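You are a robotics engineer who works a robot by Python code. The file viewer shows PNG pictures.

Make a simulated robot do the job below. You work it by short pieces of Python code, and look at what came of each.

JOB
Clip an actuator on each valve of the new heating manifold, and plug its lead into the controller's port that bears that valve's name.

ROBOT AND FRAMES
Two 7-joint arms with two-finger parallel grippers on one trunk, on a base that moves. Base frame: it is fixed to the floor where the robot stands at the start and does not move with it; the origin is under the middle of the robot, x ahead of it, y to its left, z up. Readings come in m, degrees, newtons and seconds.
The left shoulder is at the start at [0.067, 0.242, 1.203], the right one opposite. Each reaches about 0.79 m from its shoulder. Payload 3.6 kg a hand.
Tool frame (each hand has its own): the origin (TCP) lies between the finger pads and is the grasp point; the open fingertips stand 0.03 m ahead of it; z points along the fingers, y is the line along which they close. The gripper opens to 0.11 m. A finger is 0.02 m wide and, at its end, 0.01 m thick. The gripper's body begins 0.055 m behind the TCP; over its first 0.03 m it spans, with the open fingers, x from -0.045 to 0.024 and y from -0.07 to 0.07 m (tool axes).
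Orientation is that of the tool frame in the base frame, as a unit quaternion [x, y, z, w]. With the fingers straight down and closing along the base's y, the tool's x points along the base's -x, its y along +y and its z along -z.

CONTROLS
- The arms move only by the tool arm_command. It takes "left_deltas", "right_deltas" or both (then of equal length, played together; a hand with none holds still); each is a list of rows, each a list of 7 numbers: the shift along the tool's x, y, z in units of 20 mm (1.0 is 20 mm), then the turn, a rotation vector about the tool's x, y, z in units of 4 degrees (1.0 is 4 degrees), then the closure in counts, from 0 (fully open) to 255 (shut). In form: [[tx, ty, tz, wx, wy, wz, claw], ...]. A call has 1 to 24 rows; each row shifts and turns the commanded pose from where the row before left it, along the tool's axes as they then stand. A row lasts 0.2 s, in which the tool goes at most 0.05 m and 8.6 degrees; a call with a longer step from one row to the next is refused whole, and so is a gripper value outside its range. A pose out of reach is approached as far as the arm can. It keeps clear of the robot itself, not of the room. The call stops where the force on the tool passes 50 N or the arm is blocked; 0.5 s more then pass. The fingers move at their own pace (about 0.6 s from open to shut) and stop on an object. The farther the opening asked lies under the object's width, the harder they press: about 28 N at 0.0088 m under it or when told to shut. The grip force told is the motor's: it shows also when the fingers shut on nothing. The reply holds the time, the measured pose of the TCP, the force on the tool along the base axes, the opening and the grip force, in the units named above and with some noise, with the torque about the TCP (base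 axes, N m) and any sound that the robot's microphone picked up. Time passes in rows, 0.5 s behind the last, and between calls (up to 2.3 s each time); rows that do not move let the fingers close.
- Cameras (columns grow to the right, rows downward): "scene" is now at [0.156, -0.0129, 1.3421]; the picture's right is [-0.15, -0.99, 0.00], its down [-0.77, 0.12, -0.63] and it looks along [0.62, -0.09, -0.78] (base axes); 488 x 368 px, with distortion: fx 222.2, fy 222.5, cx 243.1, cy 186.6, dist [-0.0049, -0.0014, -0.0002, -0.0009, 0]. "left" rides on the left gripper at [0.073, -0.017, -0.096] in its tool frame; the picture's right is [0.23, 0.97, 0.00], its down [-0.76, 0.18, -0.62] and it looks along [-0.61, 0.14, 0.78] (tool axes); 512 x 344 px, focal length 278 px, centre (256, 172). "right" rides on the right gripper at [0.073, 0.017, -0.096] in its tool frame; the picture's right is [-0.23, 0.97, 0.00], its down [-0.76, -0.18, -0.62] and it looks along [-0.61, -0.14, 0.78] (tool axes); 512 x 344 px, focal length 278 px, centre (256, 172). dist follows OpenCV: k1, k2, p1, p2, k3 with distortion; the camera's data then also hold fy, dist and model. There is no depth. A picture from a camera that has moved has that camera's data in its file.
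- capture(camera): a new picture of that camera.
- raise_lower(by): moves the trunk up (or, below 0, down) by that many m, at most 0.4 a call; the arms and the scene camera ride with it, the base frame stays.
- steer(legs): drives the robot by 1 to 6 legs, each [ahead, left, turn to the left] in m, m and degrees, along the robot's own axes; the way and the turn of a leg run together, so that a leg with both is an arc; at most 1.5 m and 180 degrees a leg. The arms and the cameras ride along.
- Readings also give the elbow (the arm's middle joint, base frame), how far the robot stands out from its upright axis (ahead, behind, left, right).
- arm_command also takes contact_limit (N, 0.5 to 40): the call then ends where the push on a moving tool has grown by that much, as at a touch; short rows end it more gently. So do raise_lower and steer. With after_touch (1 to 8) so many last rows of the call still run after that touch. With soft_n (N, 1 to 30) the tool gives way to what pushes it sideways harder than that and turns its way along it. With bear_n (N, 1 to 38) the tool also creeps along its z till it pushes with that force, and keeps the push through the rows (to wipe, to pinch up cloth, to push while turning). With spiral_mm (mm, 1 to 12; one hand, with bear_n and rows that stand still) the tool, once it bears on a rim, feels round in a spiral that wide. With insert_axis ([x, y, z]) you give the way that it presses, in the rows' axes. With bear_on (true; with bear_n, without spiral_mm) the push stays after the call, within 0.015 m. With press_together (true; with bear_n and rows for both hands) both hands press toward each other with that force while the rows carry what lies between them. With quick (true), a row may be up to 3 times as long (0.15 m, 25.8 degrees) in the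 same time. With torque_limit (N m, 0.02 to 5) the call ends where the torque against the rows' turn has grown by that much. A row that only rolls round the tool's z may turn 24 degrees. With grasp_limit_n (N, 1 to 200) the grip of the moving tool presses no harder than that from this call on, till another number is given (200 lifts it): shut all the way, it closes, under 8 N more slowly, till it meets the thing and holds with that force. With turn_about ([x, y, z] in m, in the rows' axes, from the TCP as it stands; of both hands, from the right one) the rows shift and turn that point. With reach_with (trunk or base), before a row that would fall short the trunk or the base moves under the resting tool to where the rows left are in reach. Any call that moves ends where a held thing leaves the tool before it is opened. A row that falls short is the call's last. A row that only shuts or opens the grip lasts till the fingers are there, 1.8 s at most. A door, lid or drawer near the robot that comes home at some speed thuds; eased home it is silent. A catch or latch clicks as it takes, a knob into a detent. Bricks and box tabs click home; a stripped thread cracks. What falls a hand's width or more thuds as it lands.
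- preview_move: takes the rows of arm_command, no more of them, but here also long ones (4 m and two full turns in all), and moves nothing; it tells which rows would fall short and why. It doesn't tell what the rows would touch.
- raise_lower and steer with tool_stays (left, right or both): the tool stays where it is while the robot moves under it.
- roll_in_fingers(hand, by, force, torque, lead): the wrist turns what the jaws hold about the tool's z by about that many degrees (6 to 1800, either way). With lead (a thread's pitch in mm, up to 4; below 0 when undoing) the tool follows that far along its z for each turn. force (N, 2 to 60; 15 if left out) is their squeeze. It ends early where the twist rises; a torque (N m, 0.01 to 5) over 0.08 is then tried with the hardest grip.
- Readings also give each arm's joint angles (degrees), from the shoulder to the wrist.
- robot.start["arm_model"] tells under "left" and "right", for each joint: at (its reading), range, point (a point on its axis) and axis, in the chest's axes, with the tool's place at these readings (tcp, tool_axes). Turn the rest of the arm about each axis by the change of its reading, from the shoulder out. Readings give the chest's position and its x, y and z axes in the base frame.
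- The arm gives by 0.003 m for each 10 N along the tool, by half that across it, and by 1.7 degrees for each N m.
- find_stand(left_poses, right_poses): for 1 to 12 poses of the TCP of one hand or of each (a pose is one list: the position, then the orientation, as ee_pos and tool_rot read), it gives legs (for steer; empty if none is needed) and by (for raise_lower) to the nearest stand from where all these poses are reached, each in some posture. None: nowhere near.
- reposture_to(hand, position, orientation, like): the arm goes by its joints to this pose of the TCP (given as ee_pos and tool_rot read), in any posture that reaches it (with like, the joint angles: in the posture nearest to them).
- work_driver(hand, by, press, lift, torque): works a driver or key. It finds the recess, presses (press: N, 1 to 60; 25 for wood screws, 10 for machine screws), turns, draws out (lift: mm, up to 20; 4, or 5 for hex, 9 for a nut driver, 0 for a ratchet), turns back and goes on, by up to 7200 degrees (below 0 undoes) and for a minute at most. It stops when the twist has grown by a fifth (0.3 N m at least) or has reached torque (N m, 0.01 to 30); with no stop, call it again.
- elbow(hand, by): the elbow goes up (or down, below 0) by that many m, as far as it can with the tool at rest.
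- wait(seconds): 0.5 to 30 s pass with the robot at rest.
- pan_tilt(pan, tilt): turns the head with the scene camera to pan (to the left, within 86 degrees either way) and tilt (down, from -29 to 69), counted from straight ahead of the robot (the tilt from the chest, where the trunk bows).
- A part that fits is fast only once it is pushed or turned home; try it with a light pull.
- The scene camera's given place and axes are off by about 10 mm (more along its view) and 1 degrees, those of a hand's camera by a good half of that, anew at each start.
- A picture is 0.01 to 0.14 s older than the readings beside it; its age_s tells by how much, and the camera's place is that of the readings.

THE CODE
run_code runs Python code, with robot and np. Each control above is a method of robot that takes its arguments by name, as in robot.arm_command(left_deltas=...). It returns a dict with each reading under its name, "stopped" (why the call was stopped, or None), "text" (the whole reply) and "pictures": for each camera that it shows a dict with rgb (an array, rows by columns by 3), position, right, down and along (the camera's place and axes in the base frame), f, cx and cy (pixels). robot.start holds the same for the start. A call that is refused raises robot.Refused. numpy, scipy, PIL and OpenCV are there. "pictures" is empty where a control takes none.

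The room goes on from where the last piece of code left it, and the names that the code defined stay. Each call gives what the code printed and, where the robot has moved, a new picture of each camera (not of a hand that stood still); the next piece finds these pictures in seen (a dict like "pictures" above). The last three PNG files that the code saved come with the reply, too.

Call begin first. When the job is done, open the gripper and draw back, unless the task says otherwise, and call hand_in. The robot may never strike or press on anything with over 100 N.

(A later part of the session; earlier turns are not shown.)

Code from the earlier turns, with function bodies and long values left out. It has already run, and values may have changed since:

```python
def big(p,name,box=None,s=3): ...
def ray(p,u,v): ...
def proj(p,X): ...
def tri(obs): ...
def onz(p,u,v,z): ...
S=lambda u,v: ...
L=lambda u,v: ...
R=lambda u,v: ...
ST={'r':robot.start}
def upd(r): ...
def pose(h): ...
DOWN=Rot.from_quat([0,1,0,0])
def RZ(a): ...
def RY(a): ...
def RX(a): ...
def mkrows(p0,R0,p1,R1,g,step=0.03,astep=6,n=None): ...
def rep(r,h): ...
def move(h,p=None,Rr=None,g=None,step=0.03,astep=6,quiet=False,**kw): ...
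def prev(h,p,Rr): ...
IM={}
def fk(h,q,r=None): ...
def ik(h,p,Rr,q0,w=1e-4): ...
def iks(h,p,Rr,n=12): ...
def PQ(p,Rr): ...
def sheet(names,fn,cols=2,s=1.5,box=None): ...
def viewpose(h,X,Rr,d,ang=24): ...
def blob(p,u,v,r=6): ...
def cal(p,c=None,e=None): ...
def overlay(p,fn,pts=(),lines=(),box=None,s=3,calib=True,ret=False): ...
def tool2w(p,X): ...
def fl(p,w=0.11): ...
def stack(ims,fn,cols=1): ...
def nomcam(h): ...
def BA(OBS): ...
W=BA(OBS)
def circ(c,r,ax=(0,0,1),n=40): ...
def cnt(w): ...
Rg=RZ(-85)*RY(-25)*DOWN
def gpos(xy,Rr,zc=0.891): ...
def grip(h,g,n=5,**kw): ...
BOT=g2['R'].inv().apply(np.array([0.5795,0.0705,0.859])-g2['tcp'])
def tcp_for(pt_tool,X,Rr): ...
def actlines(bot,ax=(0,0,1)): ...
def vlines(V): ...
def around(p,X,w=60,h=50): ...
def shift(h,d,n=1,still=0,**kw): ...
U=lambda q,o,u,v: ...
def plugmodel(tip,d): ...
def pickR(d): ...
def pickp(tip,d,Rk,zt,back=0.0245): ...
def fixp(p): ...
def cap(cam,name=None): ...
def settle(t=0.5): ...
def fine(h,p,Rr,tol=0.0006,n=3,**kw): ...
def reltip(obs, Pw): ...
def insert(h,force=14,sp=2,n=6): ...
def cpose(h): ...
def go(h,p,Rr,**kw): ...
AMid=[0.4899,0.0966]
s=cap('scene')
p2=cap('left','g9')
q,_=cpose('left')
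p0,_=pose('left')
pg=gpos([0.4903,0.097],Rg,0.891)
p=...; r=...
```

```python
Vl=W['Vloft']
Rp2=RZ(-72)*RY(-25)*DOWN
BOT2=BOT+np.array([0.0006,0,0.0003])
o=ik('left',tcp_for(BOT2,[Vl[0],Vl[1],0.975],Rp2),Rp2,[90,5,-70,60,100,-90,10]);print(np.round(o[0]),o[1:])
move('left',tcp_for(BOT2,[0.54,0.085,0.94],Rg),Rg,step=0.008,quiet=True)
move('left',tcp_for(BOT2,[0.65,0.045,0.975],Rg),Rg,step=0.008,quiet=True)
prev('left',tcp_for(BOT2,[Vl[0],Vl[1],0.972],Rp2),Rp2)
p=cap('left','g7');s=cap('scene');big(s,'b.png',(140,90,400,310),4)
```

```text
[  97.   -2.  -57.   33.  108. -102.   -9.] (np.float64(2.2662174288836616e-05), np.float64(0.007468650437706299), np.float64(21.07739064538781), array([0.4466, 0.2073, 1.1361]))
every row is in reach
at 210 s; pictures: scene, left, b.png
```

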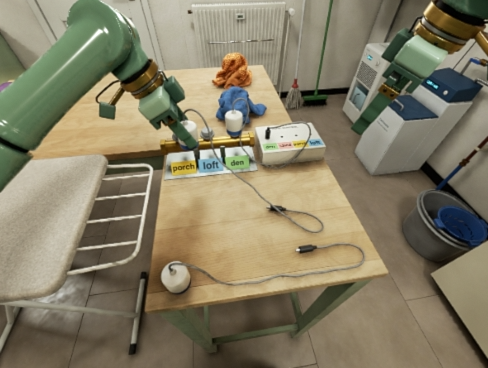

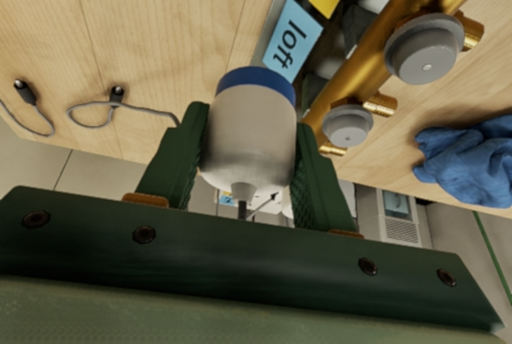

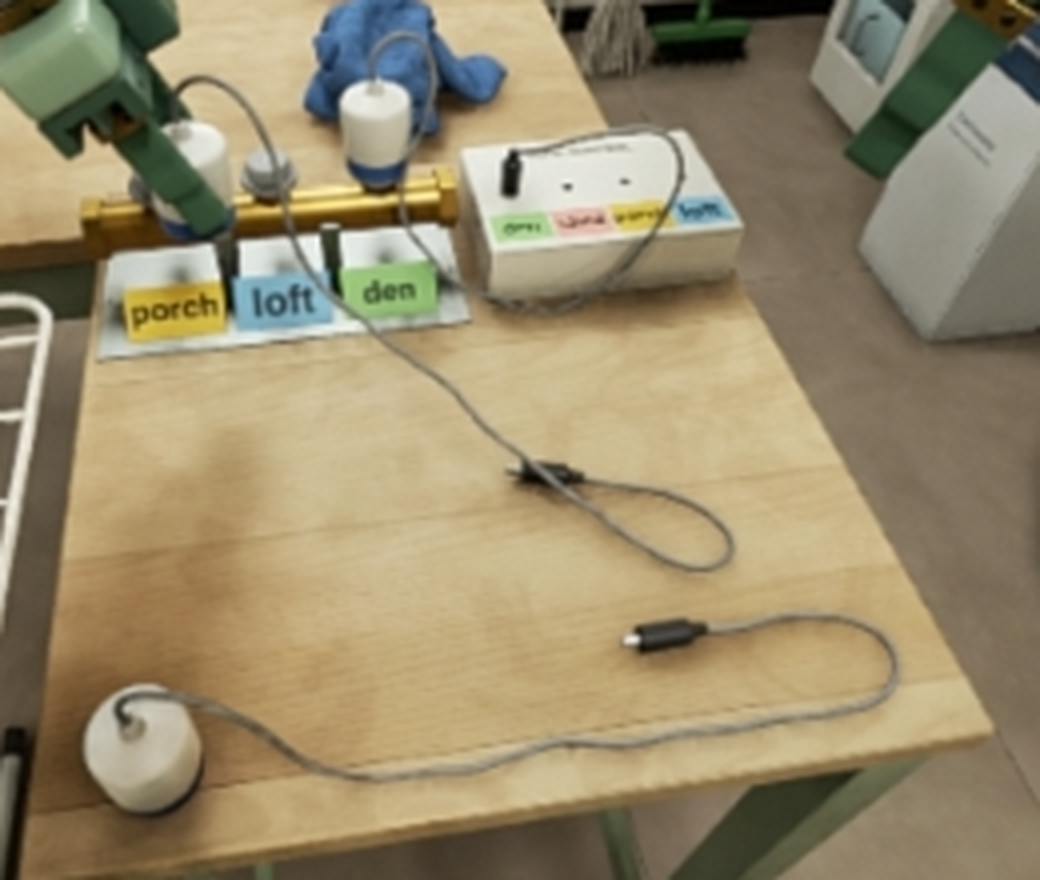

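```python
move('left',tcp_for(BOT2,[Vl[0],Vl[1],0.972],Rp2),Rp2,step=0.008,quiet=True)
go('left',tcp_for(BOT2,[Vl[0],Vl[1],0.958],Rp2),Rp2,step=0.004)
Rr=RZ(25)*RY(-48)*DOWN;pv=viewpose('right',[Vl[0],Vl[1],0.95],Rr,0.30,26);print(pv)
move('right',pv,Rr);settle()
a=cap('right','v1');b=cap('left','v2')
def vlines(V):return [circ([V[0],V[1],0.9505],0.0148),circ([V[0],V[1],0.9405],0.0192)]
bot=tool2w(b,BOT2);print(bot)
ls=actlines(bot)+vlines(Vl)
stack([overlay(p,None,lines=l,box=around(p,bot,w,w*0.8),s=360/w,ret=True) for p,w in((a,40),(b,60)) for l in([],ls)],'a.png',2)
```

```text
left pos [0.7296 0.013  1.0009] z [ 0.126 -0.406 -0.905] y [ 0.953  0.303 -0.003] F [-0.4, 0.4, 0.1] T [0.02, -0.01, 0.04] w 0.0424 gf 27.9 stop None
[ 0.5793 -0.0629  1.0227]
right pos [ 0.5799 -0.0615  1.0231] z [ 0.671  0.312 -0.673] y [-0.422  0.906 -0.001] F [0.2, 0.0, 0.6] T [-0.02, 0.01, 0.0] w 0.11 gf 0.1 stop None
   > right joints allow a turn about the tool's z of: [120.0, -300.0]
[0.7319 0.0074 0.9573]
at 217 s; pictures: scene, right, left, a.png
```

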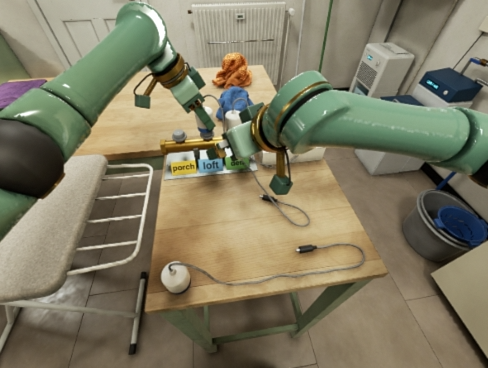

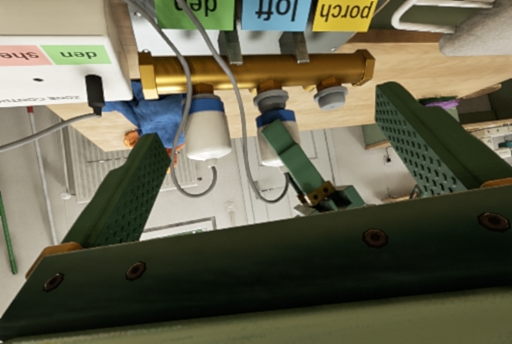

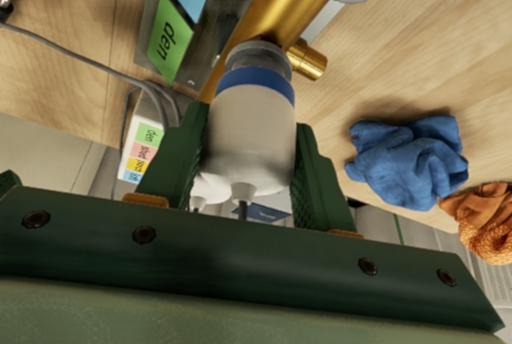

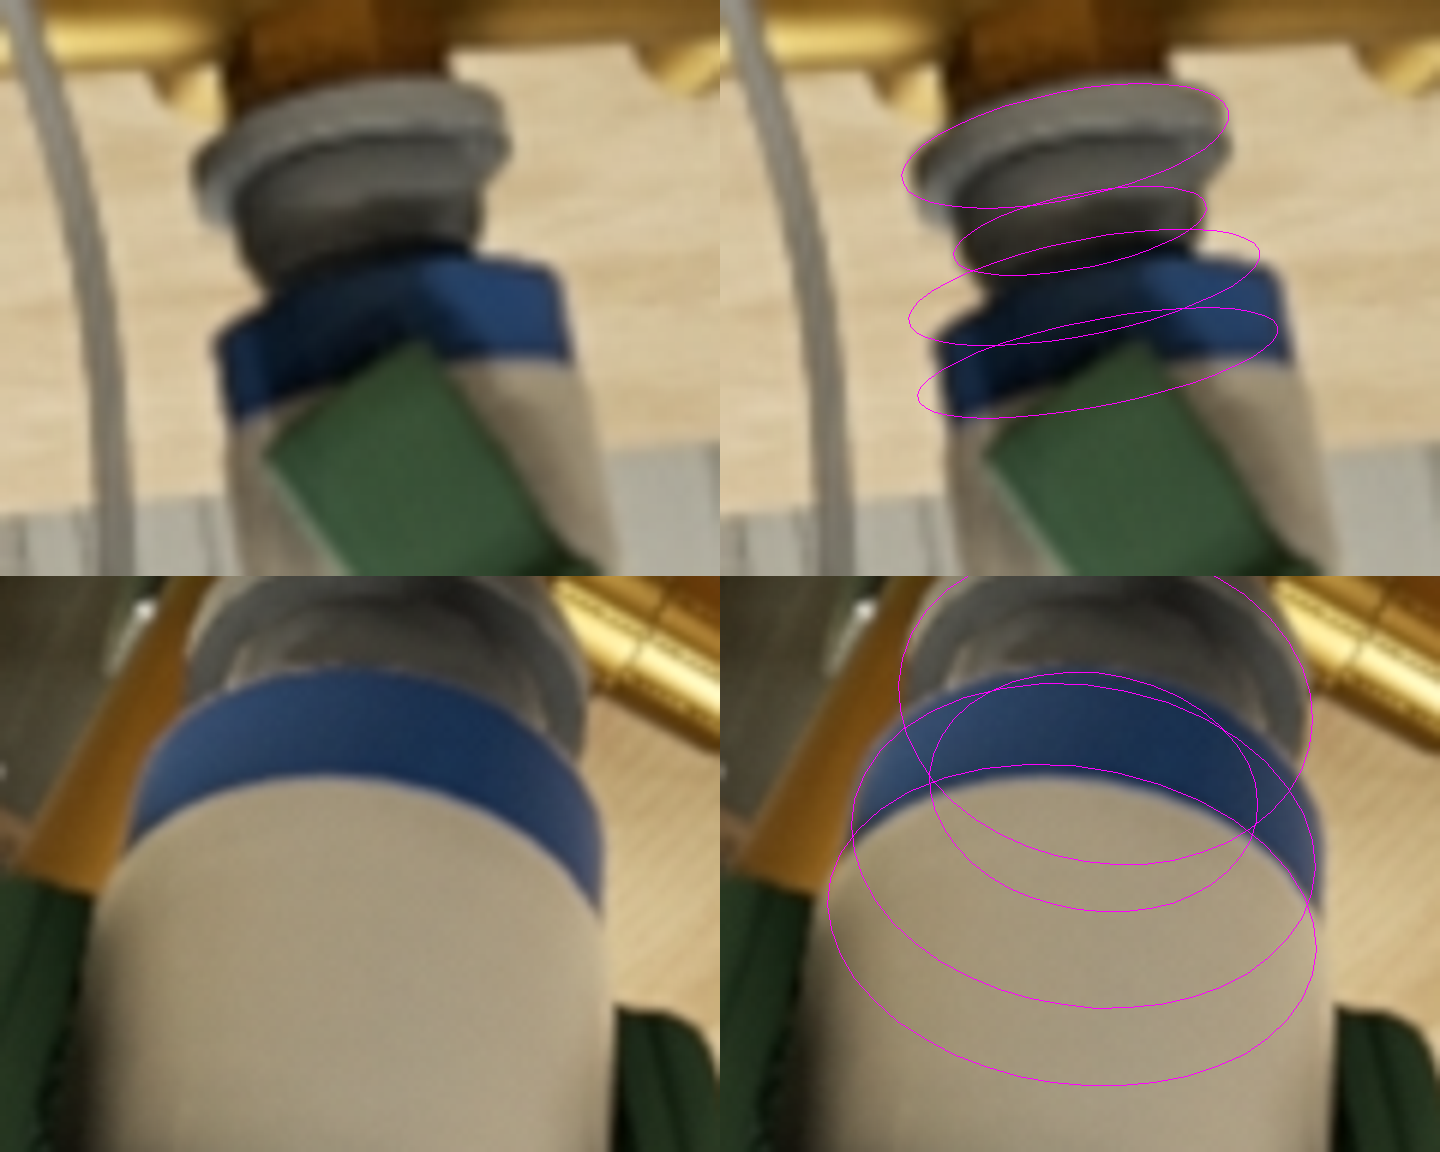

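```python
r=shift('left',[0.0004,-0.0012,-0.002],2,still=2)
r=shift('left',[0,0,-0.024],16,contact_limit=8)
a=cap('right','v3');b=cap('left','v4');bot=tool2w(b,BOT2);print(bot)
stack([overlay(p,None,box=around(p,bot,w,w*0.8),s=360/w,ret=True) for p,w in((a,60),(b,60))],'a.png',2)
```

```text
left pos [0.7305 0.0119 0.9978] z [ 0.126 -0.406 -0.905] y [ 0.953  0.303 -0.003] F [0.5, 0.0, -1.2] T [0.02, -0.01, 0.03] w 0.0424 gf 28.0 stop None
   > left joints allow a turn about the tool's z of: [160.0, -180.0]
left pos [0.7308 0.0124 0.9851] z [ 0.128 -0.407 -0.904] y [ 0.953  0.303 -0.002] F [-3.3, 0.3, 1.4] T [-0.01, -0.06, 0.03] w 0.0424 gf 28.3 stop stopped in row 14 (left hand): the force on the tool changed by as much as was asked; the commanded pose now lies on the row's line, as far along as the tool got
   > left joints allow a turn about the tool's z of: [160.0, -180.0]
   > heard: snap
   > stopped in row 14 (left hand): the force on the tool changed by as much as was asked; the commanded pose now lies on the row's line, as far along as the tool got
[0.7319 0.0073 0.9425]
at 222 s; pictures: scene, left, a.png
```

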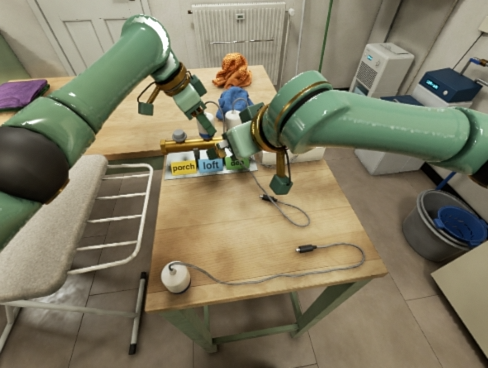

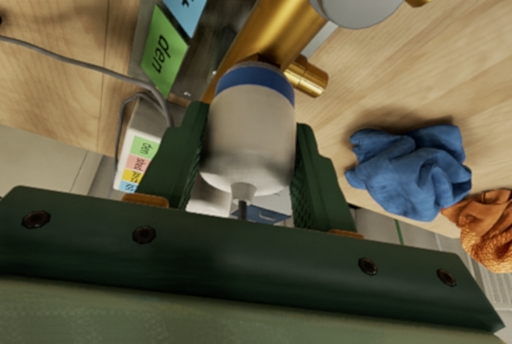

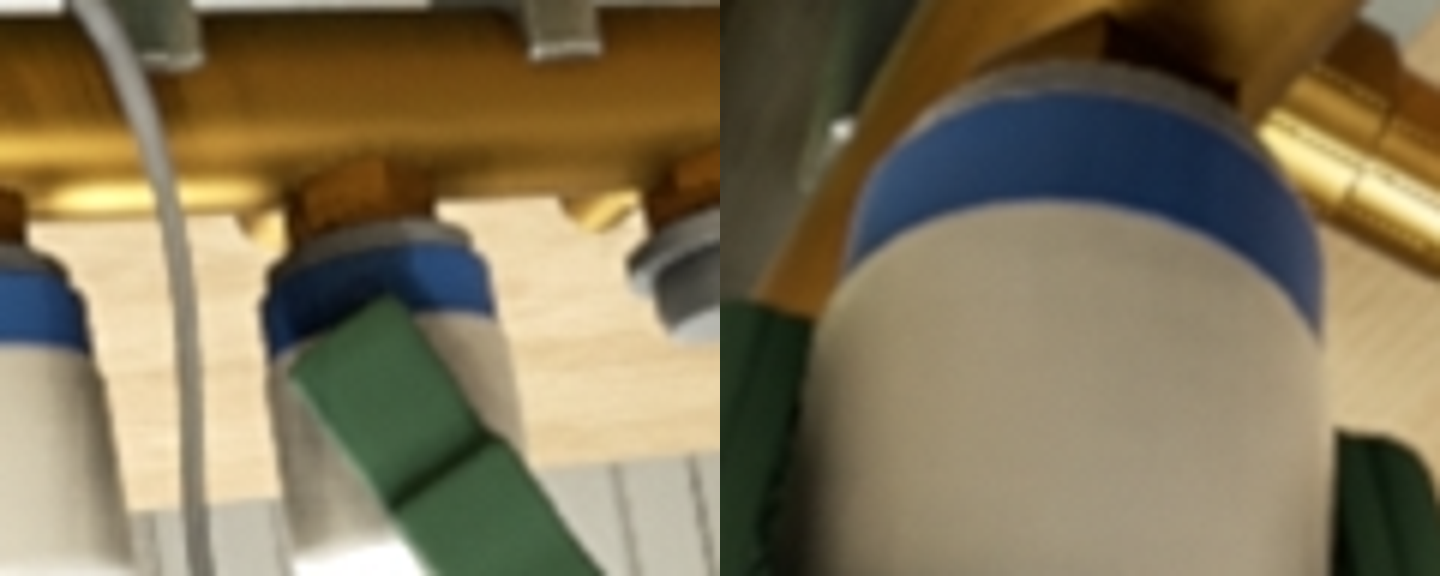

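```python
def home_and_release(h='left'):
    z0=pose(h)[0][2]
    r=shift(h,[0,0,-0.008],8,contact_limit=12);print('sank',z0-pose(h)[0][2])
    r=shift(h,[0,0,0.007],10,contact_limit=5);print('rose',pose(h)[0][2]-z0)
    if not r['stopped'] or pose(h)[0][2]-z0>0.001:print('NOT HELD');return False
    grip(h,cnt(0.058),4)
    p0,R0=pose(h);move(h,p0-R0.apply([0,0,0.07]),R0,step=0.008);return True
if home_and_release():
    move('right',[0.52,-0.22,1.10],RZ(20)*RY(-5)*DOWN,quiet=True)
    move('left',[0.55,0.16,1.05],Rg,g=cnt(0.068),quiet=True)
    settle()
    AN=tri([(cal(IM['g4']),176/3,326/3),(cal(IM['al1']),281/3,(1074-750)/3)]);print(AN, onz(cal(IM['g4']),176/3,326/3,0.9157),onz(cal(IM['g9']),22,105,0.9157))
    s=cap('scene');big(s,'b.png',(140,90,400,310),4)
```

```text
left pos [0.7308 0.0124 0.9851] z [ 0.128 -0.407 -0.904] y [ 0.953  0.303 -0.002] F [-2.9, 2.2, 0.2] T [0.01, -0.09, -0.02] w 0.0424 gf 28.0 stop stopped in row 8 (left hand): the force on the tool changed by as much as was asked; the commanded pose now lies on the row's line, as far along as the tool got
   > left joints allow a turn about the tool's z of: [160.0, -180.0]
   > stopped in row 8 (left hand): the force on the tool changed by as much as was asked; the commanded pose now lies on the row's line, as far along as the tool got
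sank 0.0
left pos [0.7307 0.0124 0.9851] z [ 0.128 -0.407 -0.904] y [ 0.953  0.303 -0.002] F [0.1, 0.6, -1.7] T [0.03, -0.1, 0.04] w 0.0424 gf 28.2 stop stopped in row 5 (left hand): the force on the tool changed by as much as was asked; the commanded pose now lies on the row's line, as far along as the tool got
   > left joints allow a turn about the tool's z of: [160.0, -180.0]
   > stopped in row 5 (left hand): the force on the tool changed by as much as was asked; the commanded pose now lies on the row's line, as far along as the tool got
rose 0.0
left pos [0.7299 0.0114 0.985 ] z [ 0.126 -0.406 -0.905] y [ 0.953  0.303 -0.003] F [-0.3, 0.0, 0.4] T [0.0, 0.01, -0.01] w 0.0576 gf 0.1 stop None
   > left joints allow a turn about the tool's z of: [160.0, -180.0]
left pos [0.7207 0.0387 1.0486] z [ 0.126 -0.406 -0.905] y [ 0.953  0.303 -0.003] F [0.2, 0.7, -0.7] T [0.0, 0.01, -0.01] w 0.0576 gf 0.1 stop None
   > left joints allow a turn about the tool's z of: [170.0, -180.0]
(array([0.3872, 0.0817, 0.9174]), [[-0.0, 0.1], [0.0, -0.1]]) [0.3858 0.0789 0.9157] [0.3833 0.0769 0.9157]
at 233 s; pictures: scene, right, left, b.png
```

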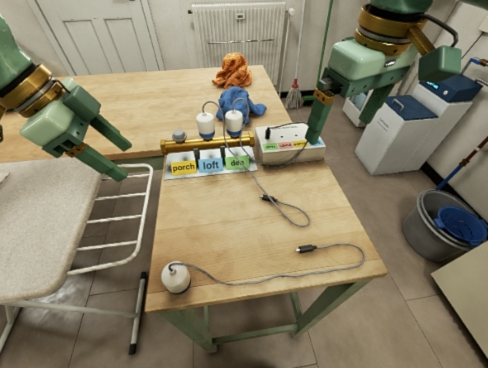

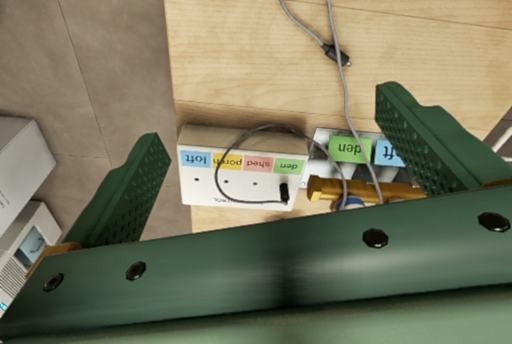

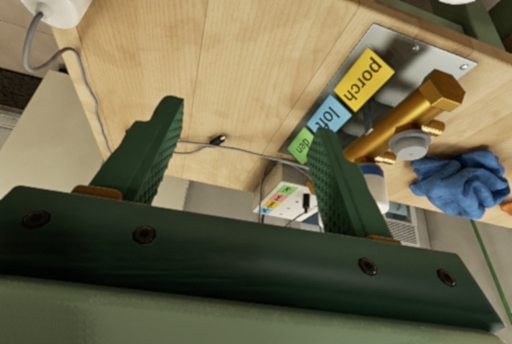

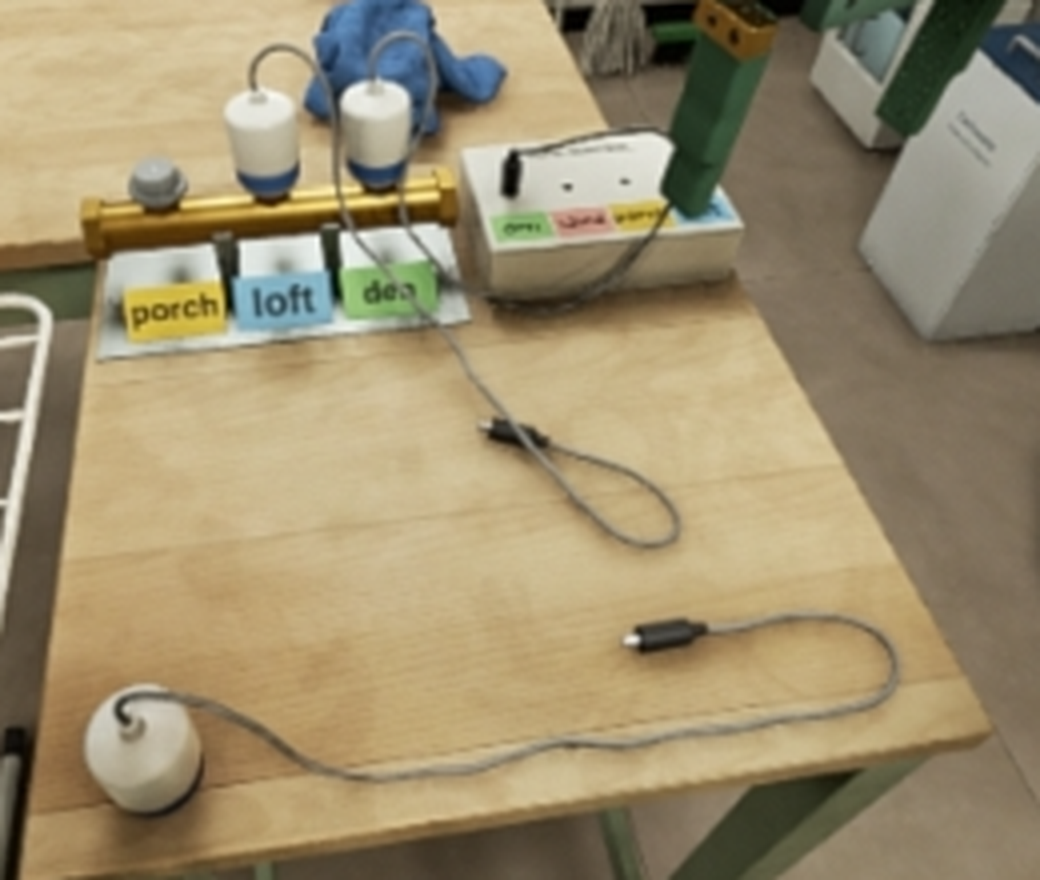

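```python
a=cap('right','p3')
PC=onz(cal(a),337,55,0.8667);print(PC)
for i,(yaw,t,d) in enumerate([(0,0,0.24),(60,10,0.22)]):
    Rr=RZ(yaw)*RY(-t)*DOWN;pv=viewpose('right',PC+[-0.01,-0.02,0],Rr,d,24);print(pv)
    move('right',pv,Rr,quiet=True);settle();cap('right','q%d'%i)
BX={n:[int(x) for x in around(IM[n],PC+[-0.005,-0.015,0],80,60)] for n in('q0','q1')};print(BX)
stack([overlay(IM[n],None,box=BX[n],s=6,ret=True) for n in('q0','q1')],'a.png',1)
```

```text
[ 0.5548 -0.1218  0.8667]
[ 0.5202 -0.1418  0.99  ]
[ 0.5276 -0.1716  0.9672]
{'q0': [193, 43, 353, 163], 'q1': [184, 46, 344, 166]}
at 238 s; pictures: scene, right, a.png
```

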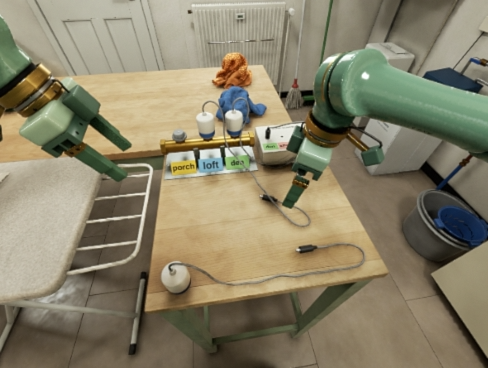

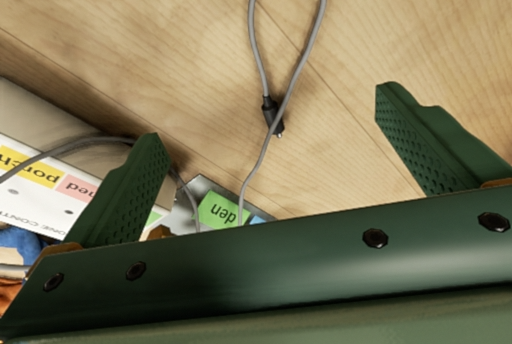

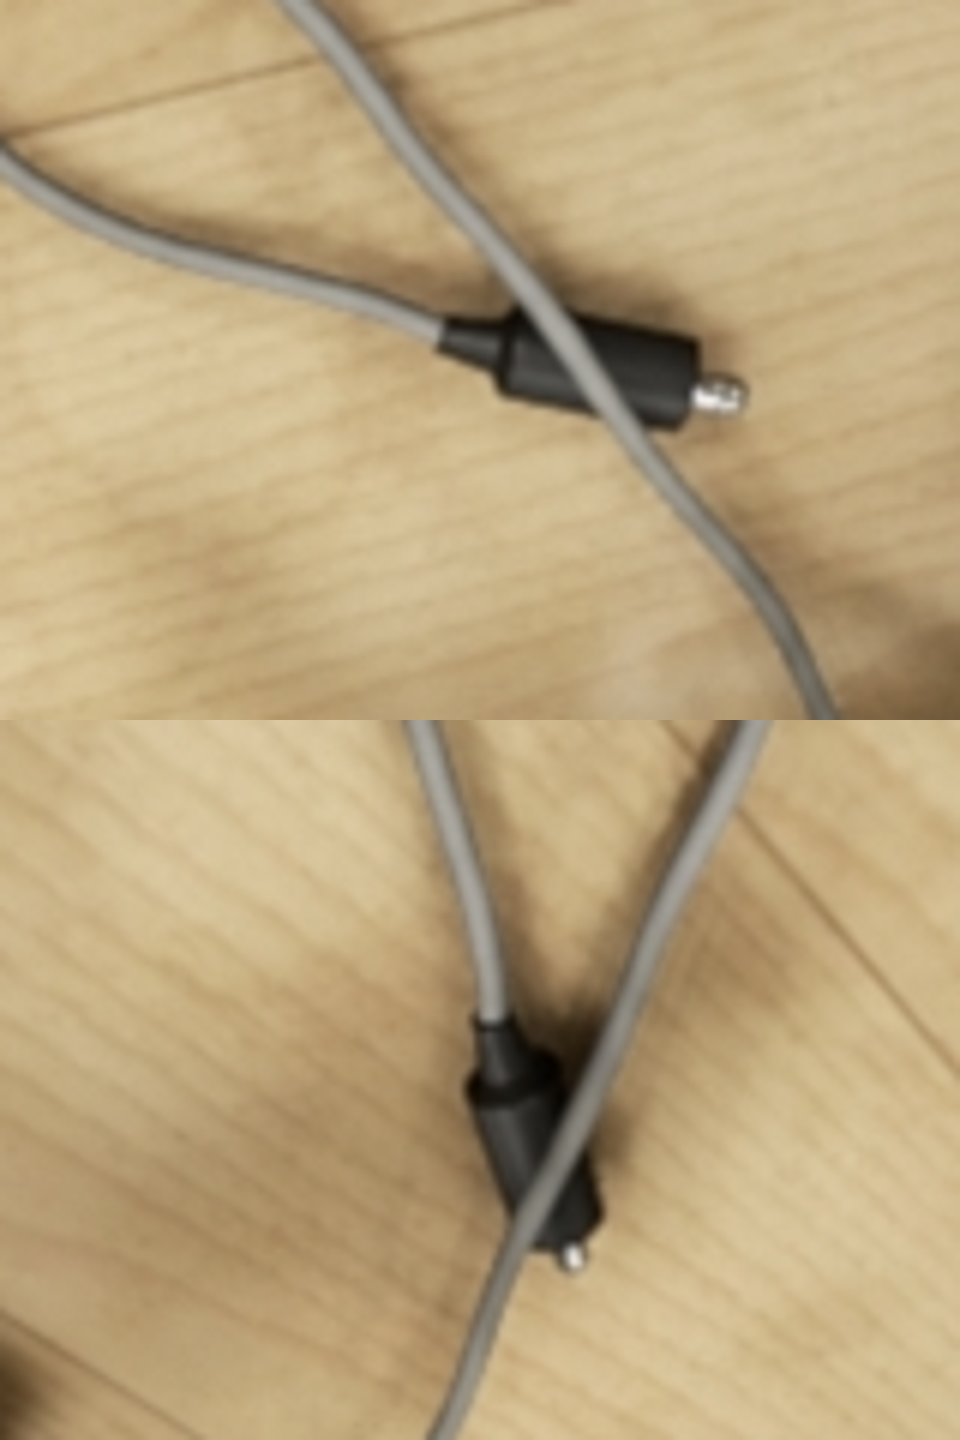

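```python
q0,q1=cal(IM['q0']),cal(IM['q1'])
def U(n,u,v,s=6):return (cal(IM[n]),BX[n][0]+u/s,BX[n][1]+v/s)
print(tri([U('q0',748,398),U('q1',572,542)]),tri([U('q0',442,333),U('q1',493,298)]))
c1=onz(*U('q0',150,250),0.8625);c2=onz(*U('q0',300,286),0.8635);print(c1,c2)
cc=(c1+c2)/2;dc=c2-c1;hd=np.degrees(np.arctan2(dc[1],dc[0]));print(cc,hd)
Rc=RZ(hd)*DOWN
go('right',[cc[0],cc[1],0.912],Rc,g=cnt(0.016))
a=cap('right','q2');overlay(a,'b.png',pts=[cc],lines=fl(a,0.017),box=(170,0,350,180),s=5)
```

```text
(array([ 0.5647, -0.1006,  0.8621]), [[-0.3, -1.4], [-0.8, 1.1]]) (array([ 0.5442, -0.1415,  0.8642]), [[-0.3, -1.0], [-0.6, 0.9]])
[ 0.525  -0.1778  0.8625] [ 0.5342 -0.1591  0.8635]
[ 0.5296 -0.1685  0.863 ] 63.714947229921435
right pos [ 0.5286 -0.1687  0.913 ] z [ 0.005 -0.004 -1.   ] y [-0.896  0.445 -0.006] F [-0.4, 0.0, -0.7] T [-0.01, -0.02, -0.03] w 0.0163 gf 0.0 stop None
at 240 s; pictures: scene, right, b.png
```

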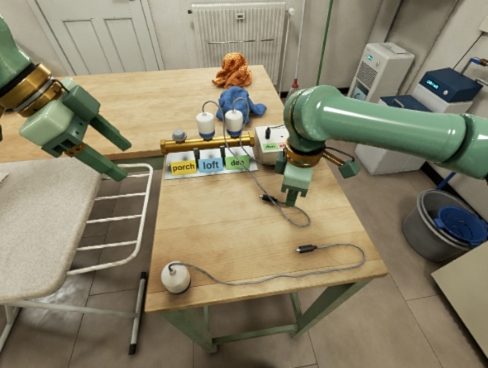

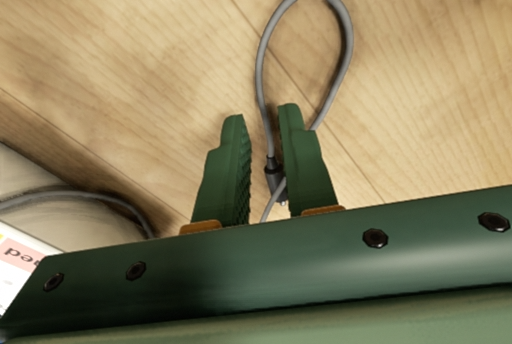

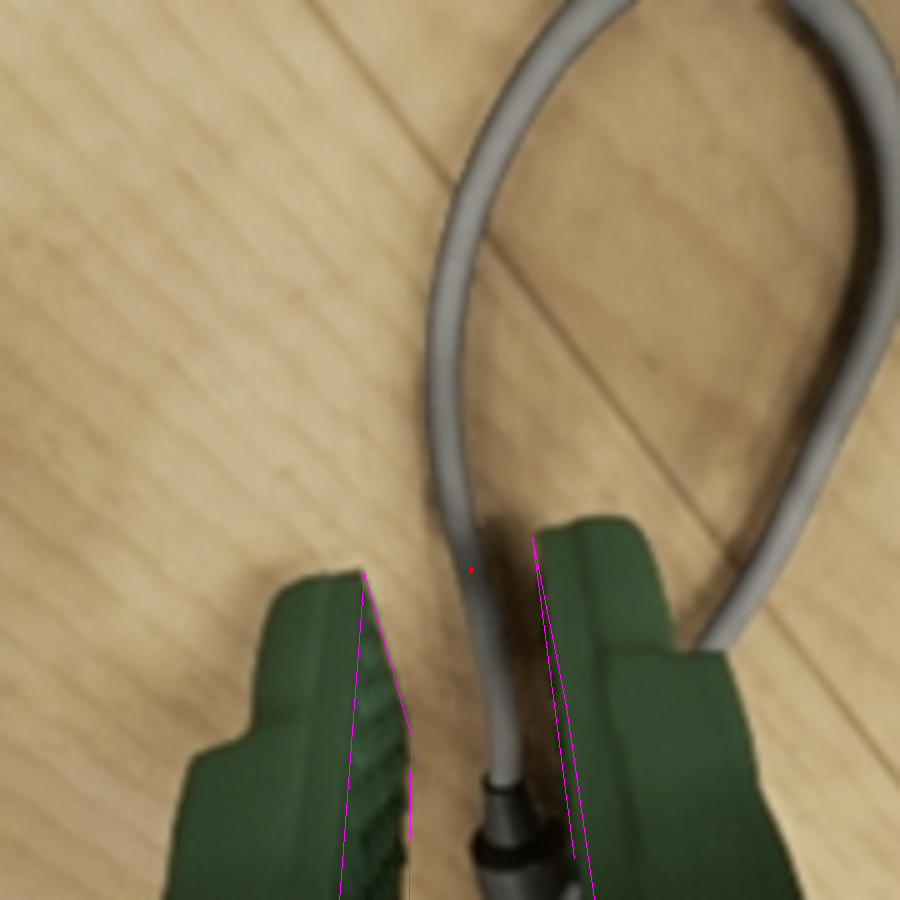

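```python
u=dc/np.linalg.norm(dc);u[2]=0
shift('right',-u*0.005+[0,0,-0.012],2)
r=shift('right',[0,0,-0.014],14,contact_limit=2.5)
if r['stopped'] and pose('right')[0][2]<0.8925:
    shift('right',[0,0,0.0004],1,still=1)
    r=grip('right',255,4)
    if r['right_width']>0.0015:
        shift('right',[0,0,0.002],1,still=1)
        p0,R0=pose('right')
        move('right',p0+[-0.005,-0.04,0],R0,step=0.005,contact_limit=4,quiet=True)
        move('right',p0+[0.015,-0.075,0],RZ(-5)*R0,step=0.005,contact_limit=4)
a=cap('right','q3');s=cap('scene');big(s,'b.png',(140,90,400,310),4)
```

```text
right pos [ 0.5278 -0.1745  0.9004] z [ 0.002 -0.003 -1.   ] y [-0.896  0.445 -0.003] F [-0.1, -0.2, 0.2] T [-0.01, 0.03, 0.0] w 0.0163 gf 0.1 stop None
   > right joints allow a turn about the tool's z of: [140.0, -230.0]
right pos [ 0.5253 -0.174   0.8906] z [ 0.001 -0.002 -1.   ] y [-0.897  0.442 -0.002] F [-0.7, 1.0, 0.2] T [-0.02, 0.01, 0.01] w 0.0163 gf 0.0 stop stopped in row 13 (right hand): the force on the tool changed by as much as was asked; the commanded pose now lies on the row's line, as far along as the tool got
   > right joints allow a turn about the tool's z of: [140.0, -230.0]
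   > stopped in row 13 (right hand): the force on the tool changed by as much as was asked; the commanded pose now lies on the row's line, as far along as the tool got
right pos [ 0.5253 -0.1739  0.8906] z [ 0.001 -0.002 -1.   ] y [-0.897  0.442 -0.002] F [0.3, -0.3, -0.1] T [-0.01, -0.02, 0.01] w 0.0163 gf 0.2 stop None
   > right joints allow a turn about the tool's z of: [140.0, -230.0]
right pos [ 0.5253 -0.1739  0.8907] z [ 0.003 -0.001 -1.   ] y [-0.896  0.443 -0.003] F [-0.6, 0.1, 1.2] T [-0.03, -0.03, 0.01] w 0.003 gf 28.3 stop None
   > right joints allow a turn about the tool's z of: [140.0, -230.0]
right pos [ 0.525  -0.1741  0.8916] z [ 0.003 -0.001 -1.   ] y [-0.896  0.443 -0.003] F [0.3, -0.1, 1.2] T [0.01, -0.01, -0.04] w 0.003 gf 27.8 stop None
   > right joints allow a turn about the tool's z of: [140.0, -230.0]
right pos [ 0.5405 -0.2485  0.8904] z [ 0.004 -0.007 -1.   ] y [-0.856  0.518 -0.007] F [-0.7, 0.2, -0.1] T [0.01, 0.0, 0.01] w 0.003 gf 28.3 stop None
   > right joints allow a turn about the tool's z of: [150.0, -230.0]
at 251 s; pictures: scene, right, b.png
```

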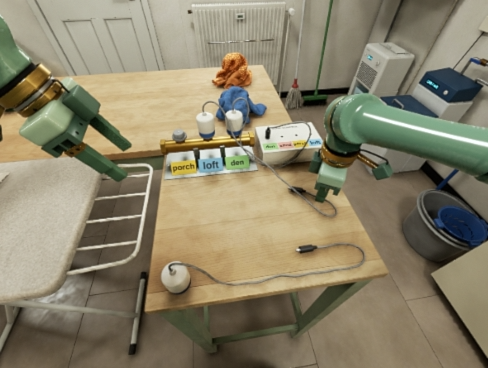

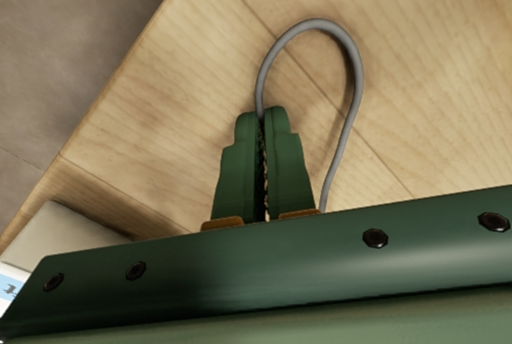

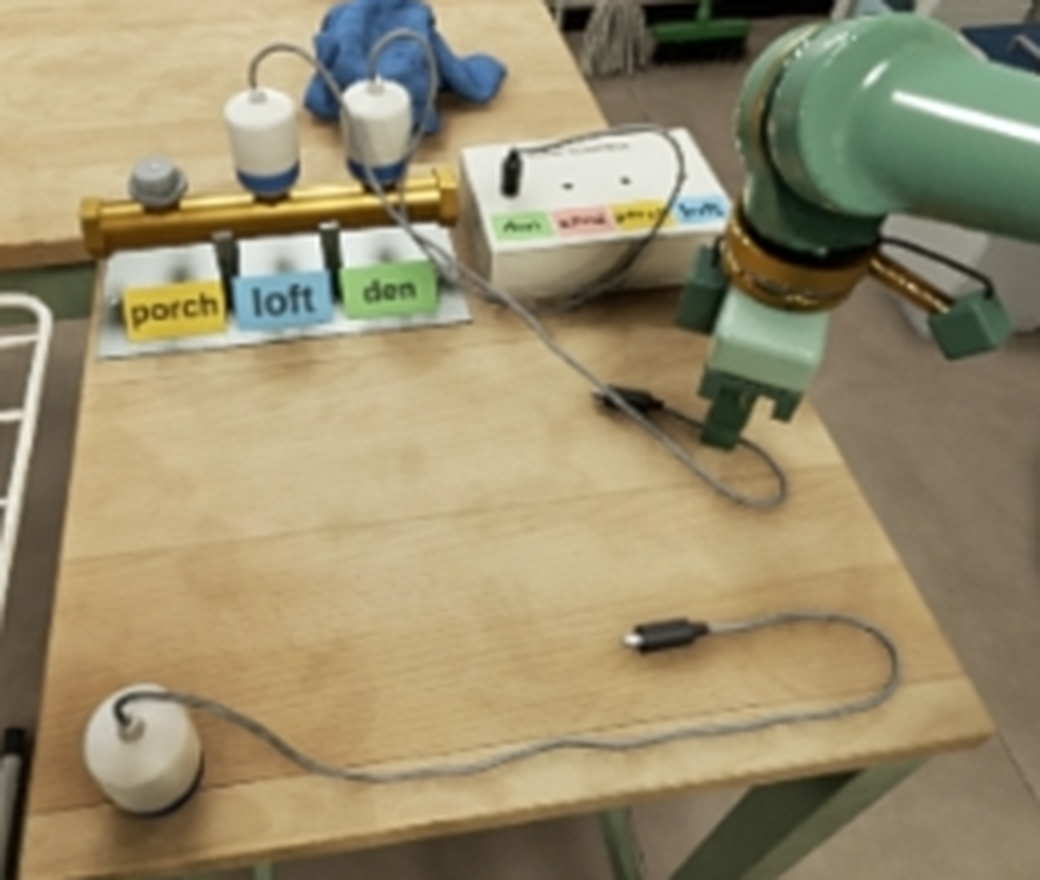

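```python
shift('right',[0,0,0.0015],1,still=1)
p0,R0=pose('right')
move('right',p0+[-0.005,0.005,0],RZ(-5)*DOWN,astep=3,contact_limit=4)
a=cap('right','q3');s=cap('scene');big(s,'b.png',(140,90,400,310),4)
```

```text
right pos [ 0.5397 -0.2475  0.8915] z [ 0.004 -0.007 -1.   ] y [-0.856  0.516 -0.007] F [0.0, -0.7, 0.6] T [0.01, -0.02, -0.02] w 0.003 gf 27.6 stop None
   > right joints allow a turn about the tool's z of: [150.0, -230.0]
right pos [ 0.5346 -0.2452  0.893 ] z [-0.002  0.004 -1.   ] y [0.09  0.996 0.004] F [0.1, 0.7, -0.7] T [-0.02, 0.02, 0.0] w 0.003 gf 28.0 stop None
   > right joints allow a turn about the tool's z of: [80.0, -290.0]
at 257 s; pictures: scene, right, b.png
```

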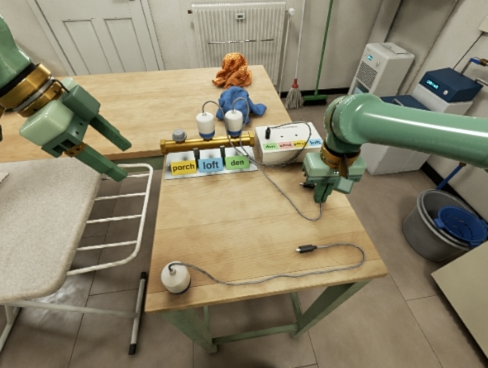

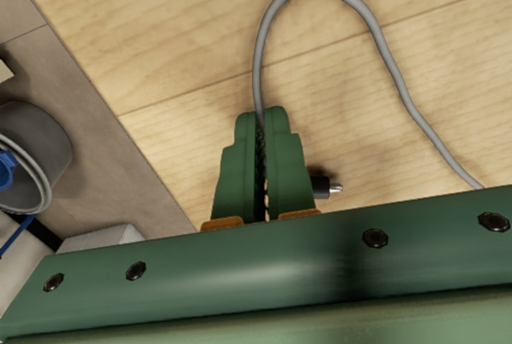

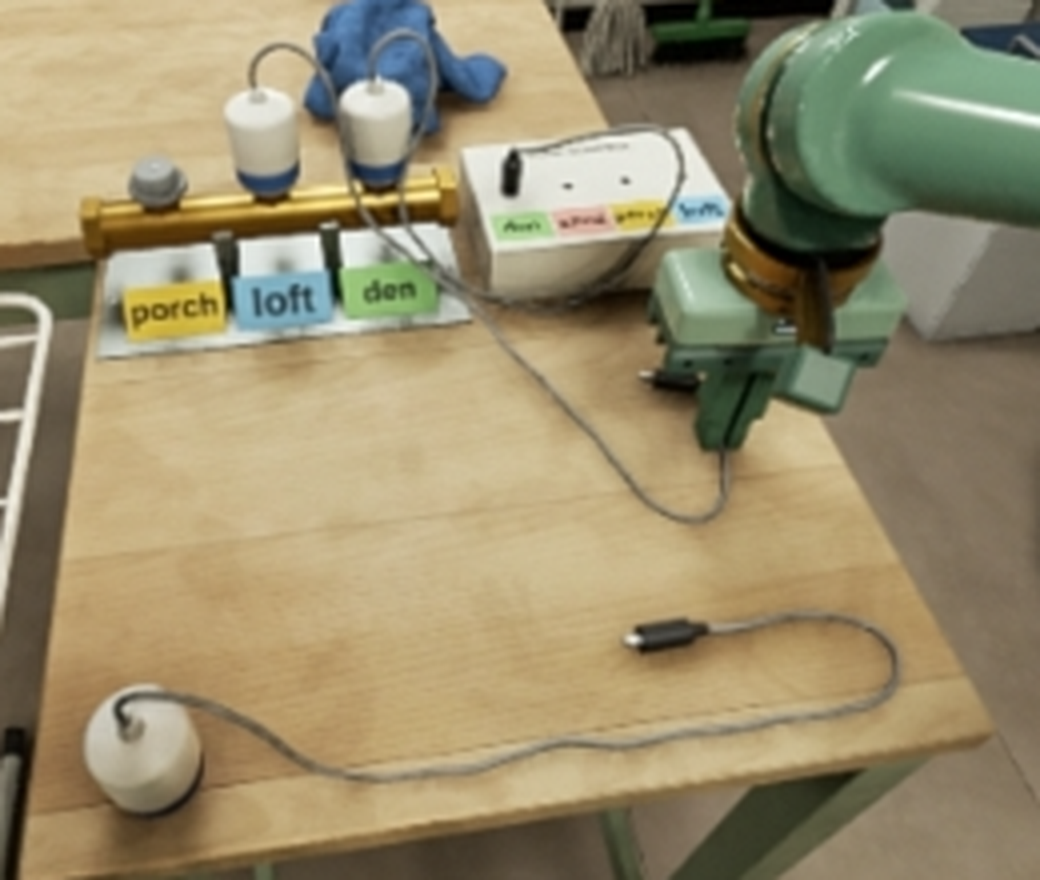

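```python
grip('right',cnt(0.016),3)
shift('right',[0,0,0.04],4)
for i,(yaw,t,d) in enumerate([(0,5,0.25),(60,35,0.26)]):
    Rr=RZ(yaw)*RY(-t)*DOWN;pv=viewpose('right',[0.70,-0.21,0.91],Rr,d,24);print(pv)
    if i==0:move('right',[0.56,-0.24,1.04],Rr,g=0,quiet=True)
    move('right',pv,Rr,quiet=True);settle();cap('right','d%d'%i)
sheet(['d0','d1'],'a.png',1,3,(60,0,460,230))
```

```text
right pos [ 0.535  -0.2447  0.8928] z [-0.002  0.004 -1.   ] y [0.09  0.996 0.004] F [0.2, 0.5, 1.3] T [0.02, -0.01, 0.03] w 0.0161 gf 0.0 stop None
   > right joints allow a turn about the tool's z of: [80.0, -290.0]
right pos [ 0.535  -0.2446  0.933 ] z [-0.002  0.004 -1.   ] y [0.092 0.996 0.004] F [0.4, 0.2, 0.8] T [0.0, 0.02, -0.01] w 0.0161 gf 0.0 stop None
   > right joints allow a turn about the tool's z of: [80.0, -300.0]
[ 0.6599 -0.21    1.0394]
[ 0.646  -0.3035  1.0071]
at 266 s; pictures: scene, right, a.png
```

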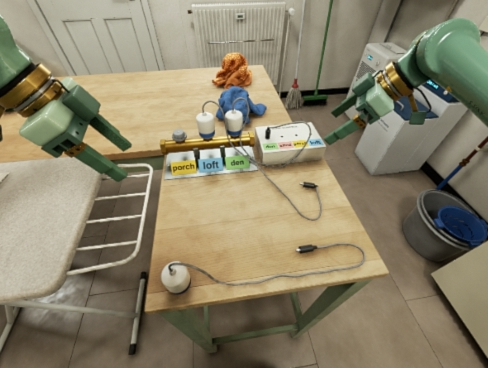

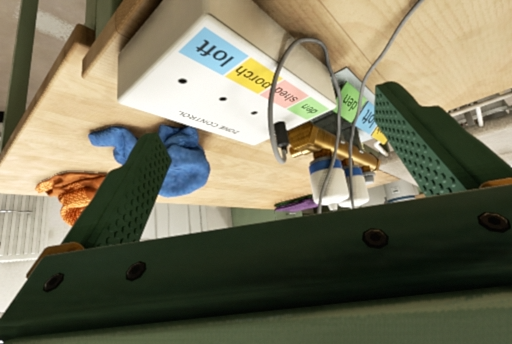

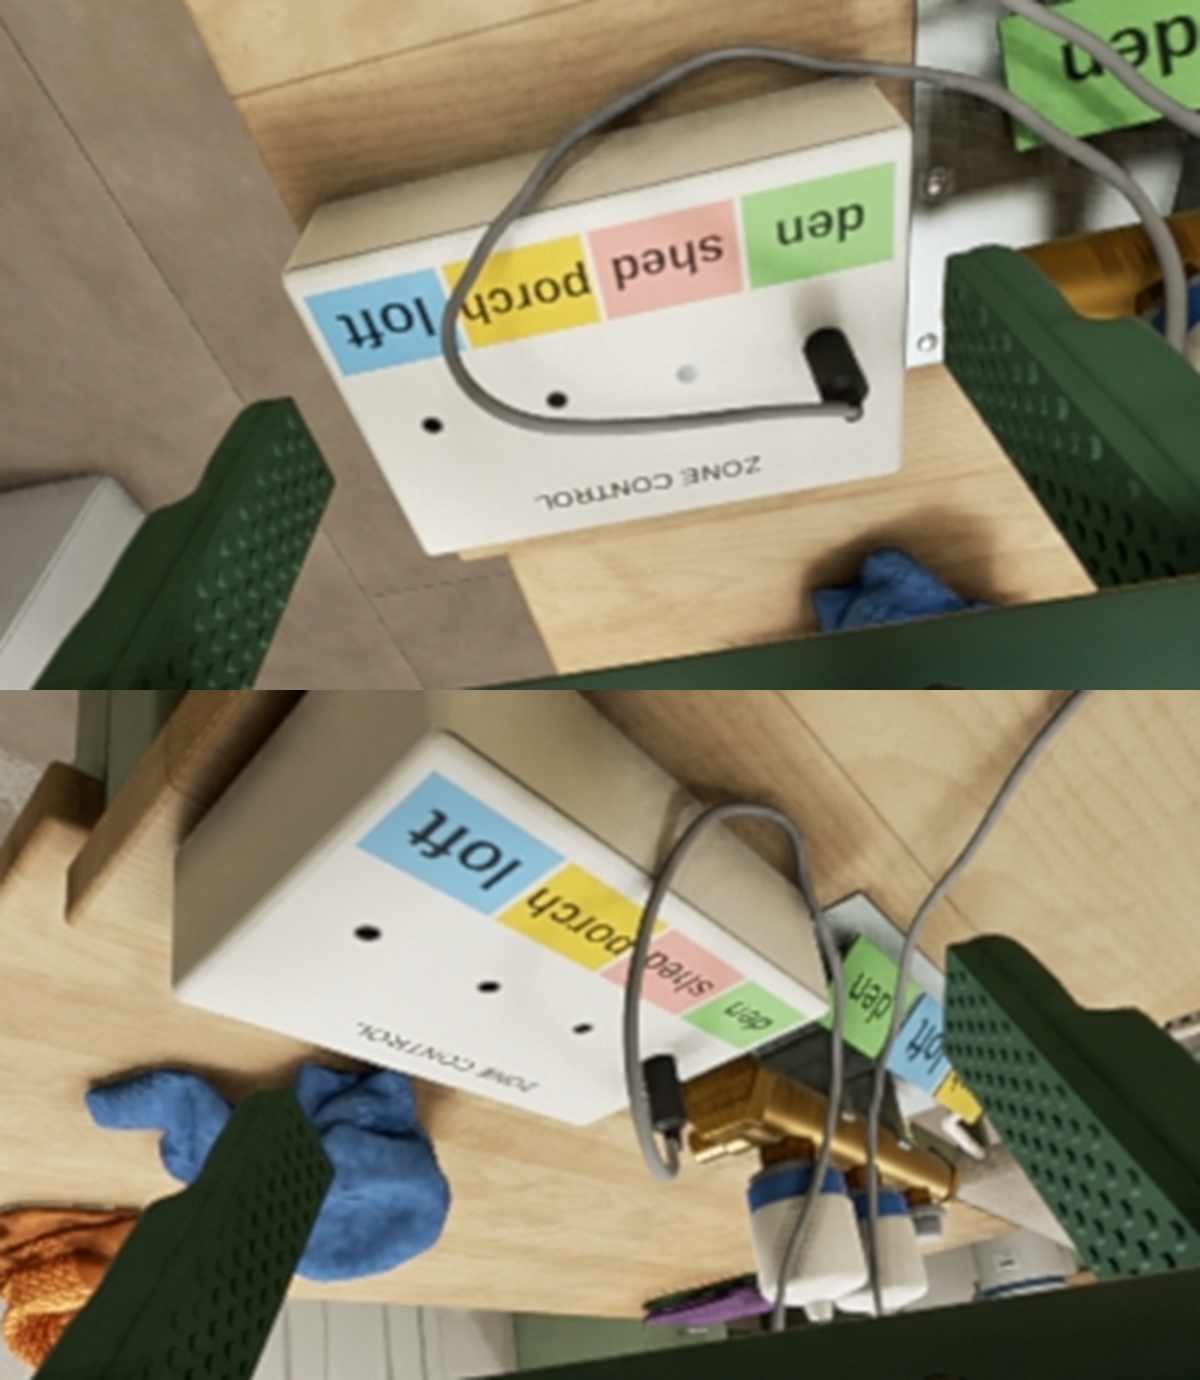

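```python
def curve3(pa,la,pb,lb):
    lb=np.array(lb,float);t=np.linspace(0,len(lb)-1,400);lbi=np.c_[np.interp(t,range(len(lb)),lb[:,0]),np.interp(t,range(len(lb)),lb[:,1])]
    rb=[ray(pb,*x) for x in lbi]
    for u in la:
        o,dd=ray(pa,*u);e=np.array([np.dot(np.cross(dd,d2),o2-o) for o2,d2 in rb])
        idx=np.where(e[:-1]*e[1:]<0)[0]
        print([tri([(pa,*u),(pb,*lbi[i])])[0] for i in idx])
la=[(60+u/3,v/3) for u,v in[(850,412),(750,412),(650,424),(560,425),(500,412),(462,380),(449,335),(462,285),(495,230),(540,170),(580,130),(650,85),(730,54),(800,62),(870,70)]]
lb=[(60+u/3,(v-690)/3) for u,v in[(678,1145),(668,1172),(648,1150),(635,1080),(631,1010),(640,940),(660,880),(690,830),(730,808),(775,812),(797,840),(808,890),(830,950)]]
curve3(cal(IM['d0']),la,cal(IM['d1']),lb)
print('box corners',onz(cal(IM['d0']),60+286/3,272/3,.9095),onz(cal(IM['d0']),60+910/3,126/3,.9095),onz(cal(IM['d0']),60+430/3,555/3,.9095))
```

```text
[array([ 0.73  , -0.1559,  0.9454]), array([ 0.7442, -0.1521,  0.9287])]
[array([ 0.7137, -0.1833,  0.9577]), array([ 0.7238, -0.1823,  0.9452])]
[array([ 0.701 , -0.2076,  0.9709]), array([ 0.7042, -0.2079,  0.9669])]
[]
[array([ 0.6815, -0.2375,  0.9819]), array([ 0.6855, -0.2391,  0.9765])]
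[array([ 0.6805, -0.247 ,  0.9685])]
[array([ 0.677 , -0.2504,  0.9534])]
[array([ 0.6742, -0.2479,  0.9356])]
[array([ 0.6714, -0.2397,  0.9152])]
[array([ 0.667 , -0.2266,  0.8935])]
[array([ 0.6635, -0.2143,  0.8811])]
[array([ 0.6606, -0.1926,  0.8675]), array([ 0.6496, -0.1933,  0.9025])]
[array([ 0.6609, -0.1681,  0.8573]), array([ 0.6574, -0.1694,  0.8687])]
[array([ 0.678 , -0.1425,  0.826 ]), array([ 0.6642, -0.1502,  0.8684])]
[array([ 0.6977, -0.1114,  0.793 ]), array([ 0.6695, -0.1319,  0.8726])]
box corners [ 0.6715 -0.3011  0.9095] [ 0.6722 -0.1316  0.9095] [ 0.7896 -0.3029  0.9095]
at 266 s; pictures: none, as the robot has not moved
```

```python
move('right',[0.55,-0.27,1.03],RZ(50)*RY(-10)*DOWN,quiet=True)
PC=onz(cal(IM['p2']),508,10,0.8667);print(PC)
PC=np.array([0.405,-0.170,0.8667])
for i,(yaw,t,d) in enumerate([(10,-15,0.21),(85,12,0.20)]):
    Rr=RZ(yaw)*RY(-t)*DOWN;pv=viewpose('right',PC,Rr,d,24);print(pv)
    move('right',pv,Rr);settle();cap('right','q%d'%i)
BX={n:[int(x) for x in around(IM[n],PC,60,45)] for n in('q0','q1')};print(BX)
stack([overlay(IM[n],None,box=BX[n],s=8,ret=True) for n in('q0','q1')],'a.png',1)
print(ST['r']['right_joint angles'],ST['r']['right_elbow'])
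```

```text
[ 0.3738 -0.0572  0.8667]
[ 0.4176 -0.1678  0.9625]
right pos [ 0.4164 -0.1676  0.9626] z [-0.261 -0.045 -0.964] y [-0.177  0.984  0.002] F [0.6, 0.2, 0.2] T [-0.02, -0.05, -0.02] w 0.1099 gf 0.1 stop None
   > right joints allow a turn about the tool's z of: [110.0, -310.0]
[ 0.4027 -0.1961  0.9498]
right pos [ 0.4024 -0.1953  0.9478] z [ 0.023  0.207 -0.978] y [-0.996  0.09  -0.005] F [0.6, -0.1, 0.6] T [-0.01, 0.03, 0.01] w 0.1099 gf 0.0 stop None
   > right joints allow a turn about the tool's z of: [150.0, -230.0]
{'q0': [205, 55, 325, 145], 'q1': [204, 52, 324, 142]}
[77.4, 61.5, -65.9, 140.0, 121.3, -107.3, 25.3] [0.2998, -0.5014, 1.0847]
at 274 s; pictures: scene, right, a.png
```

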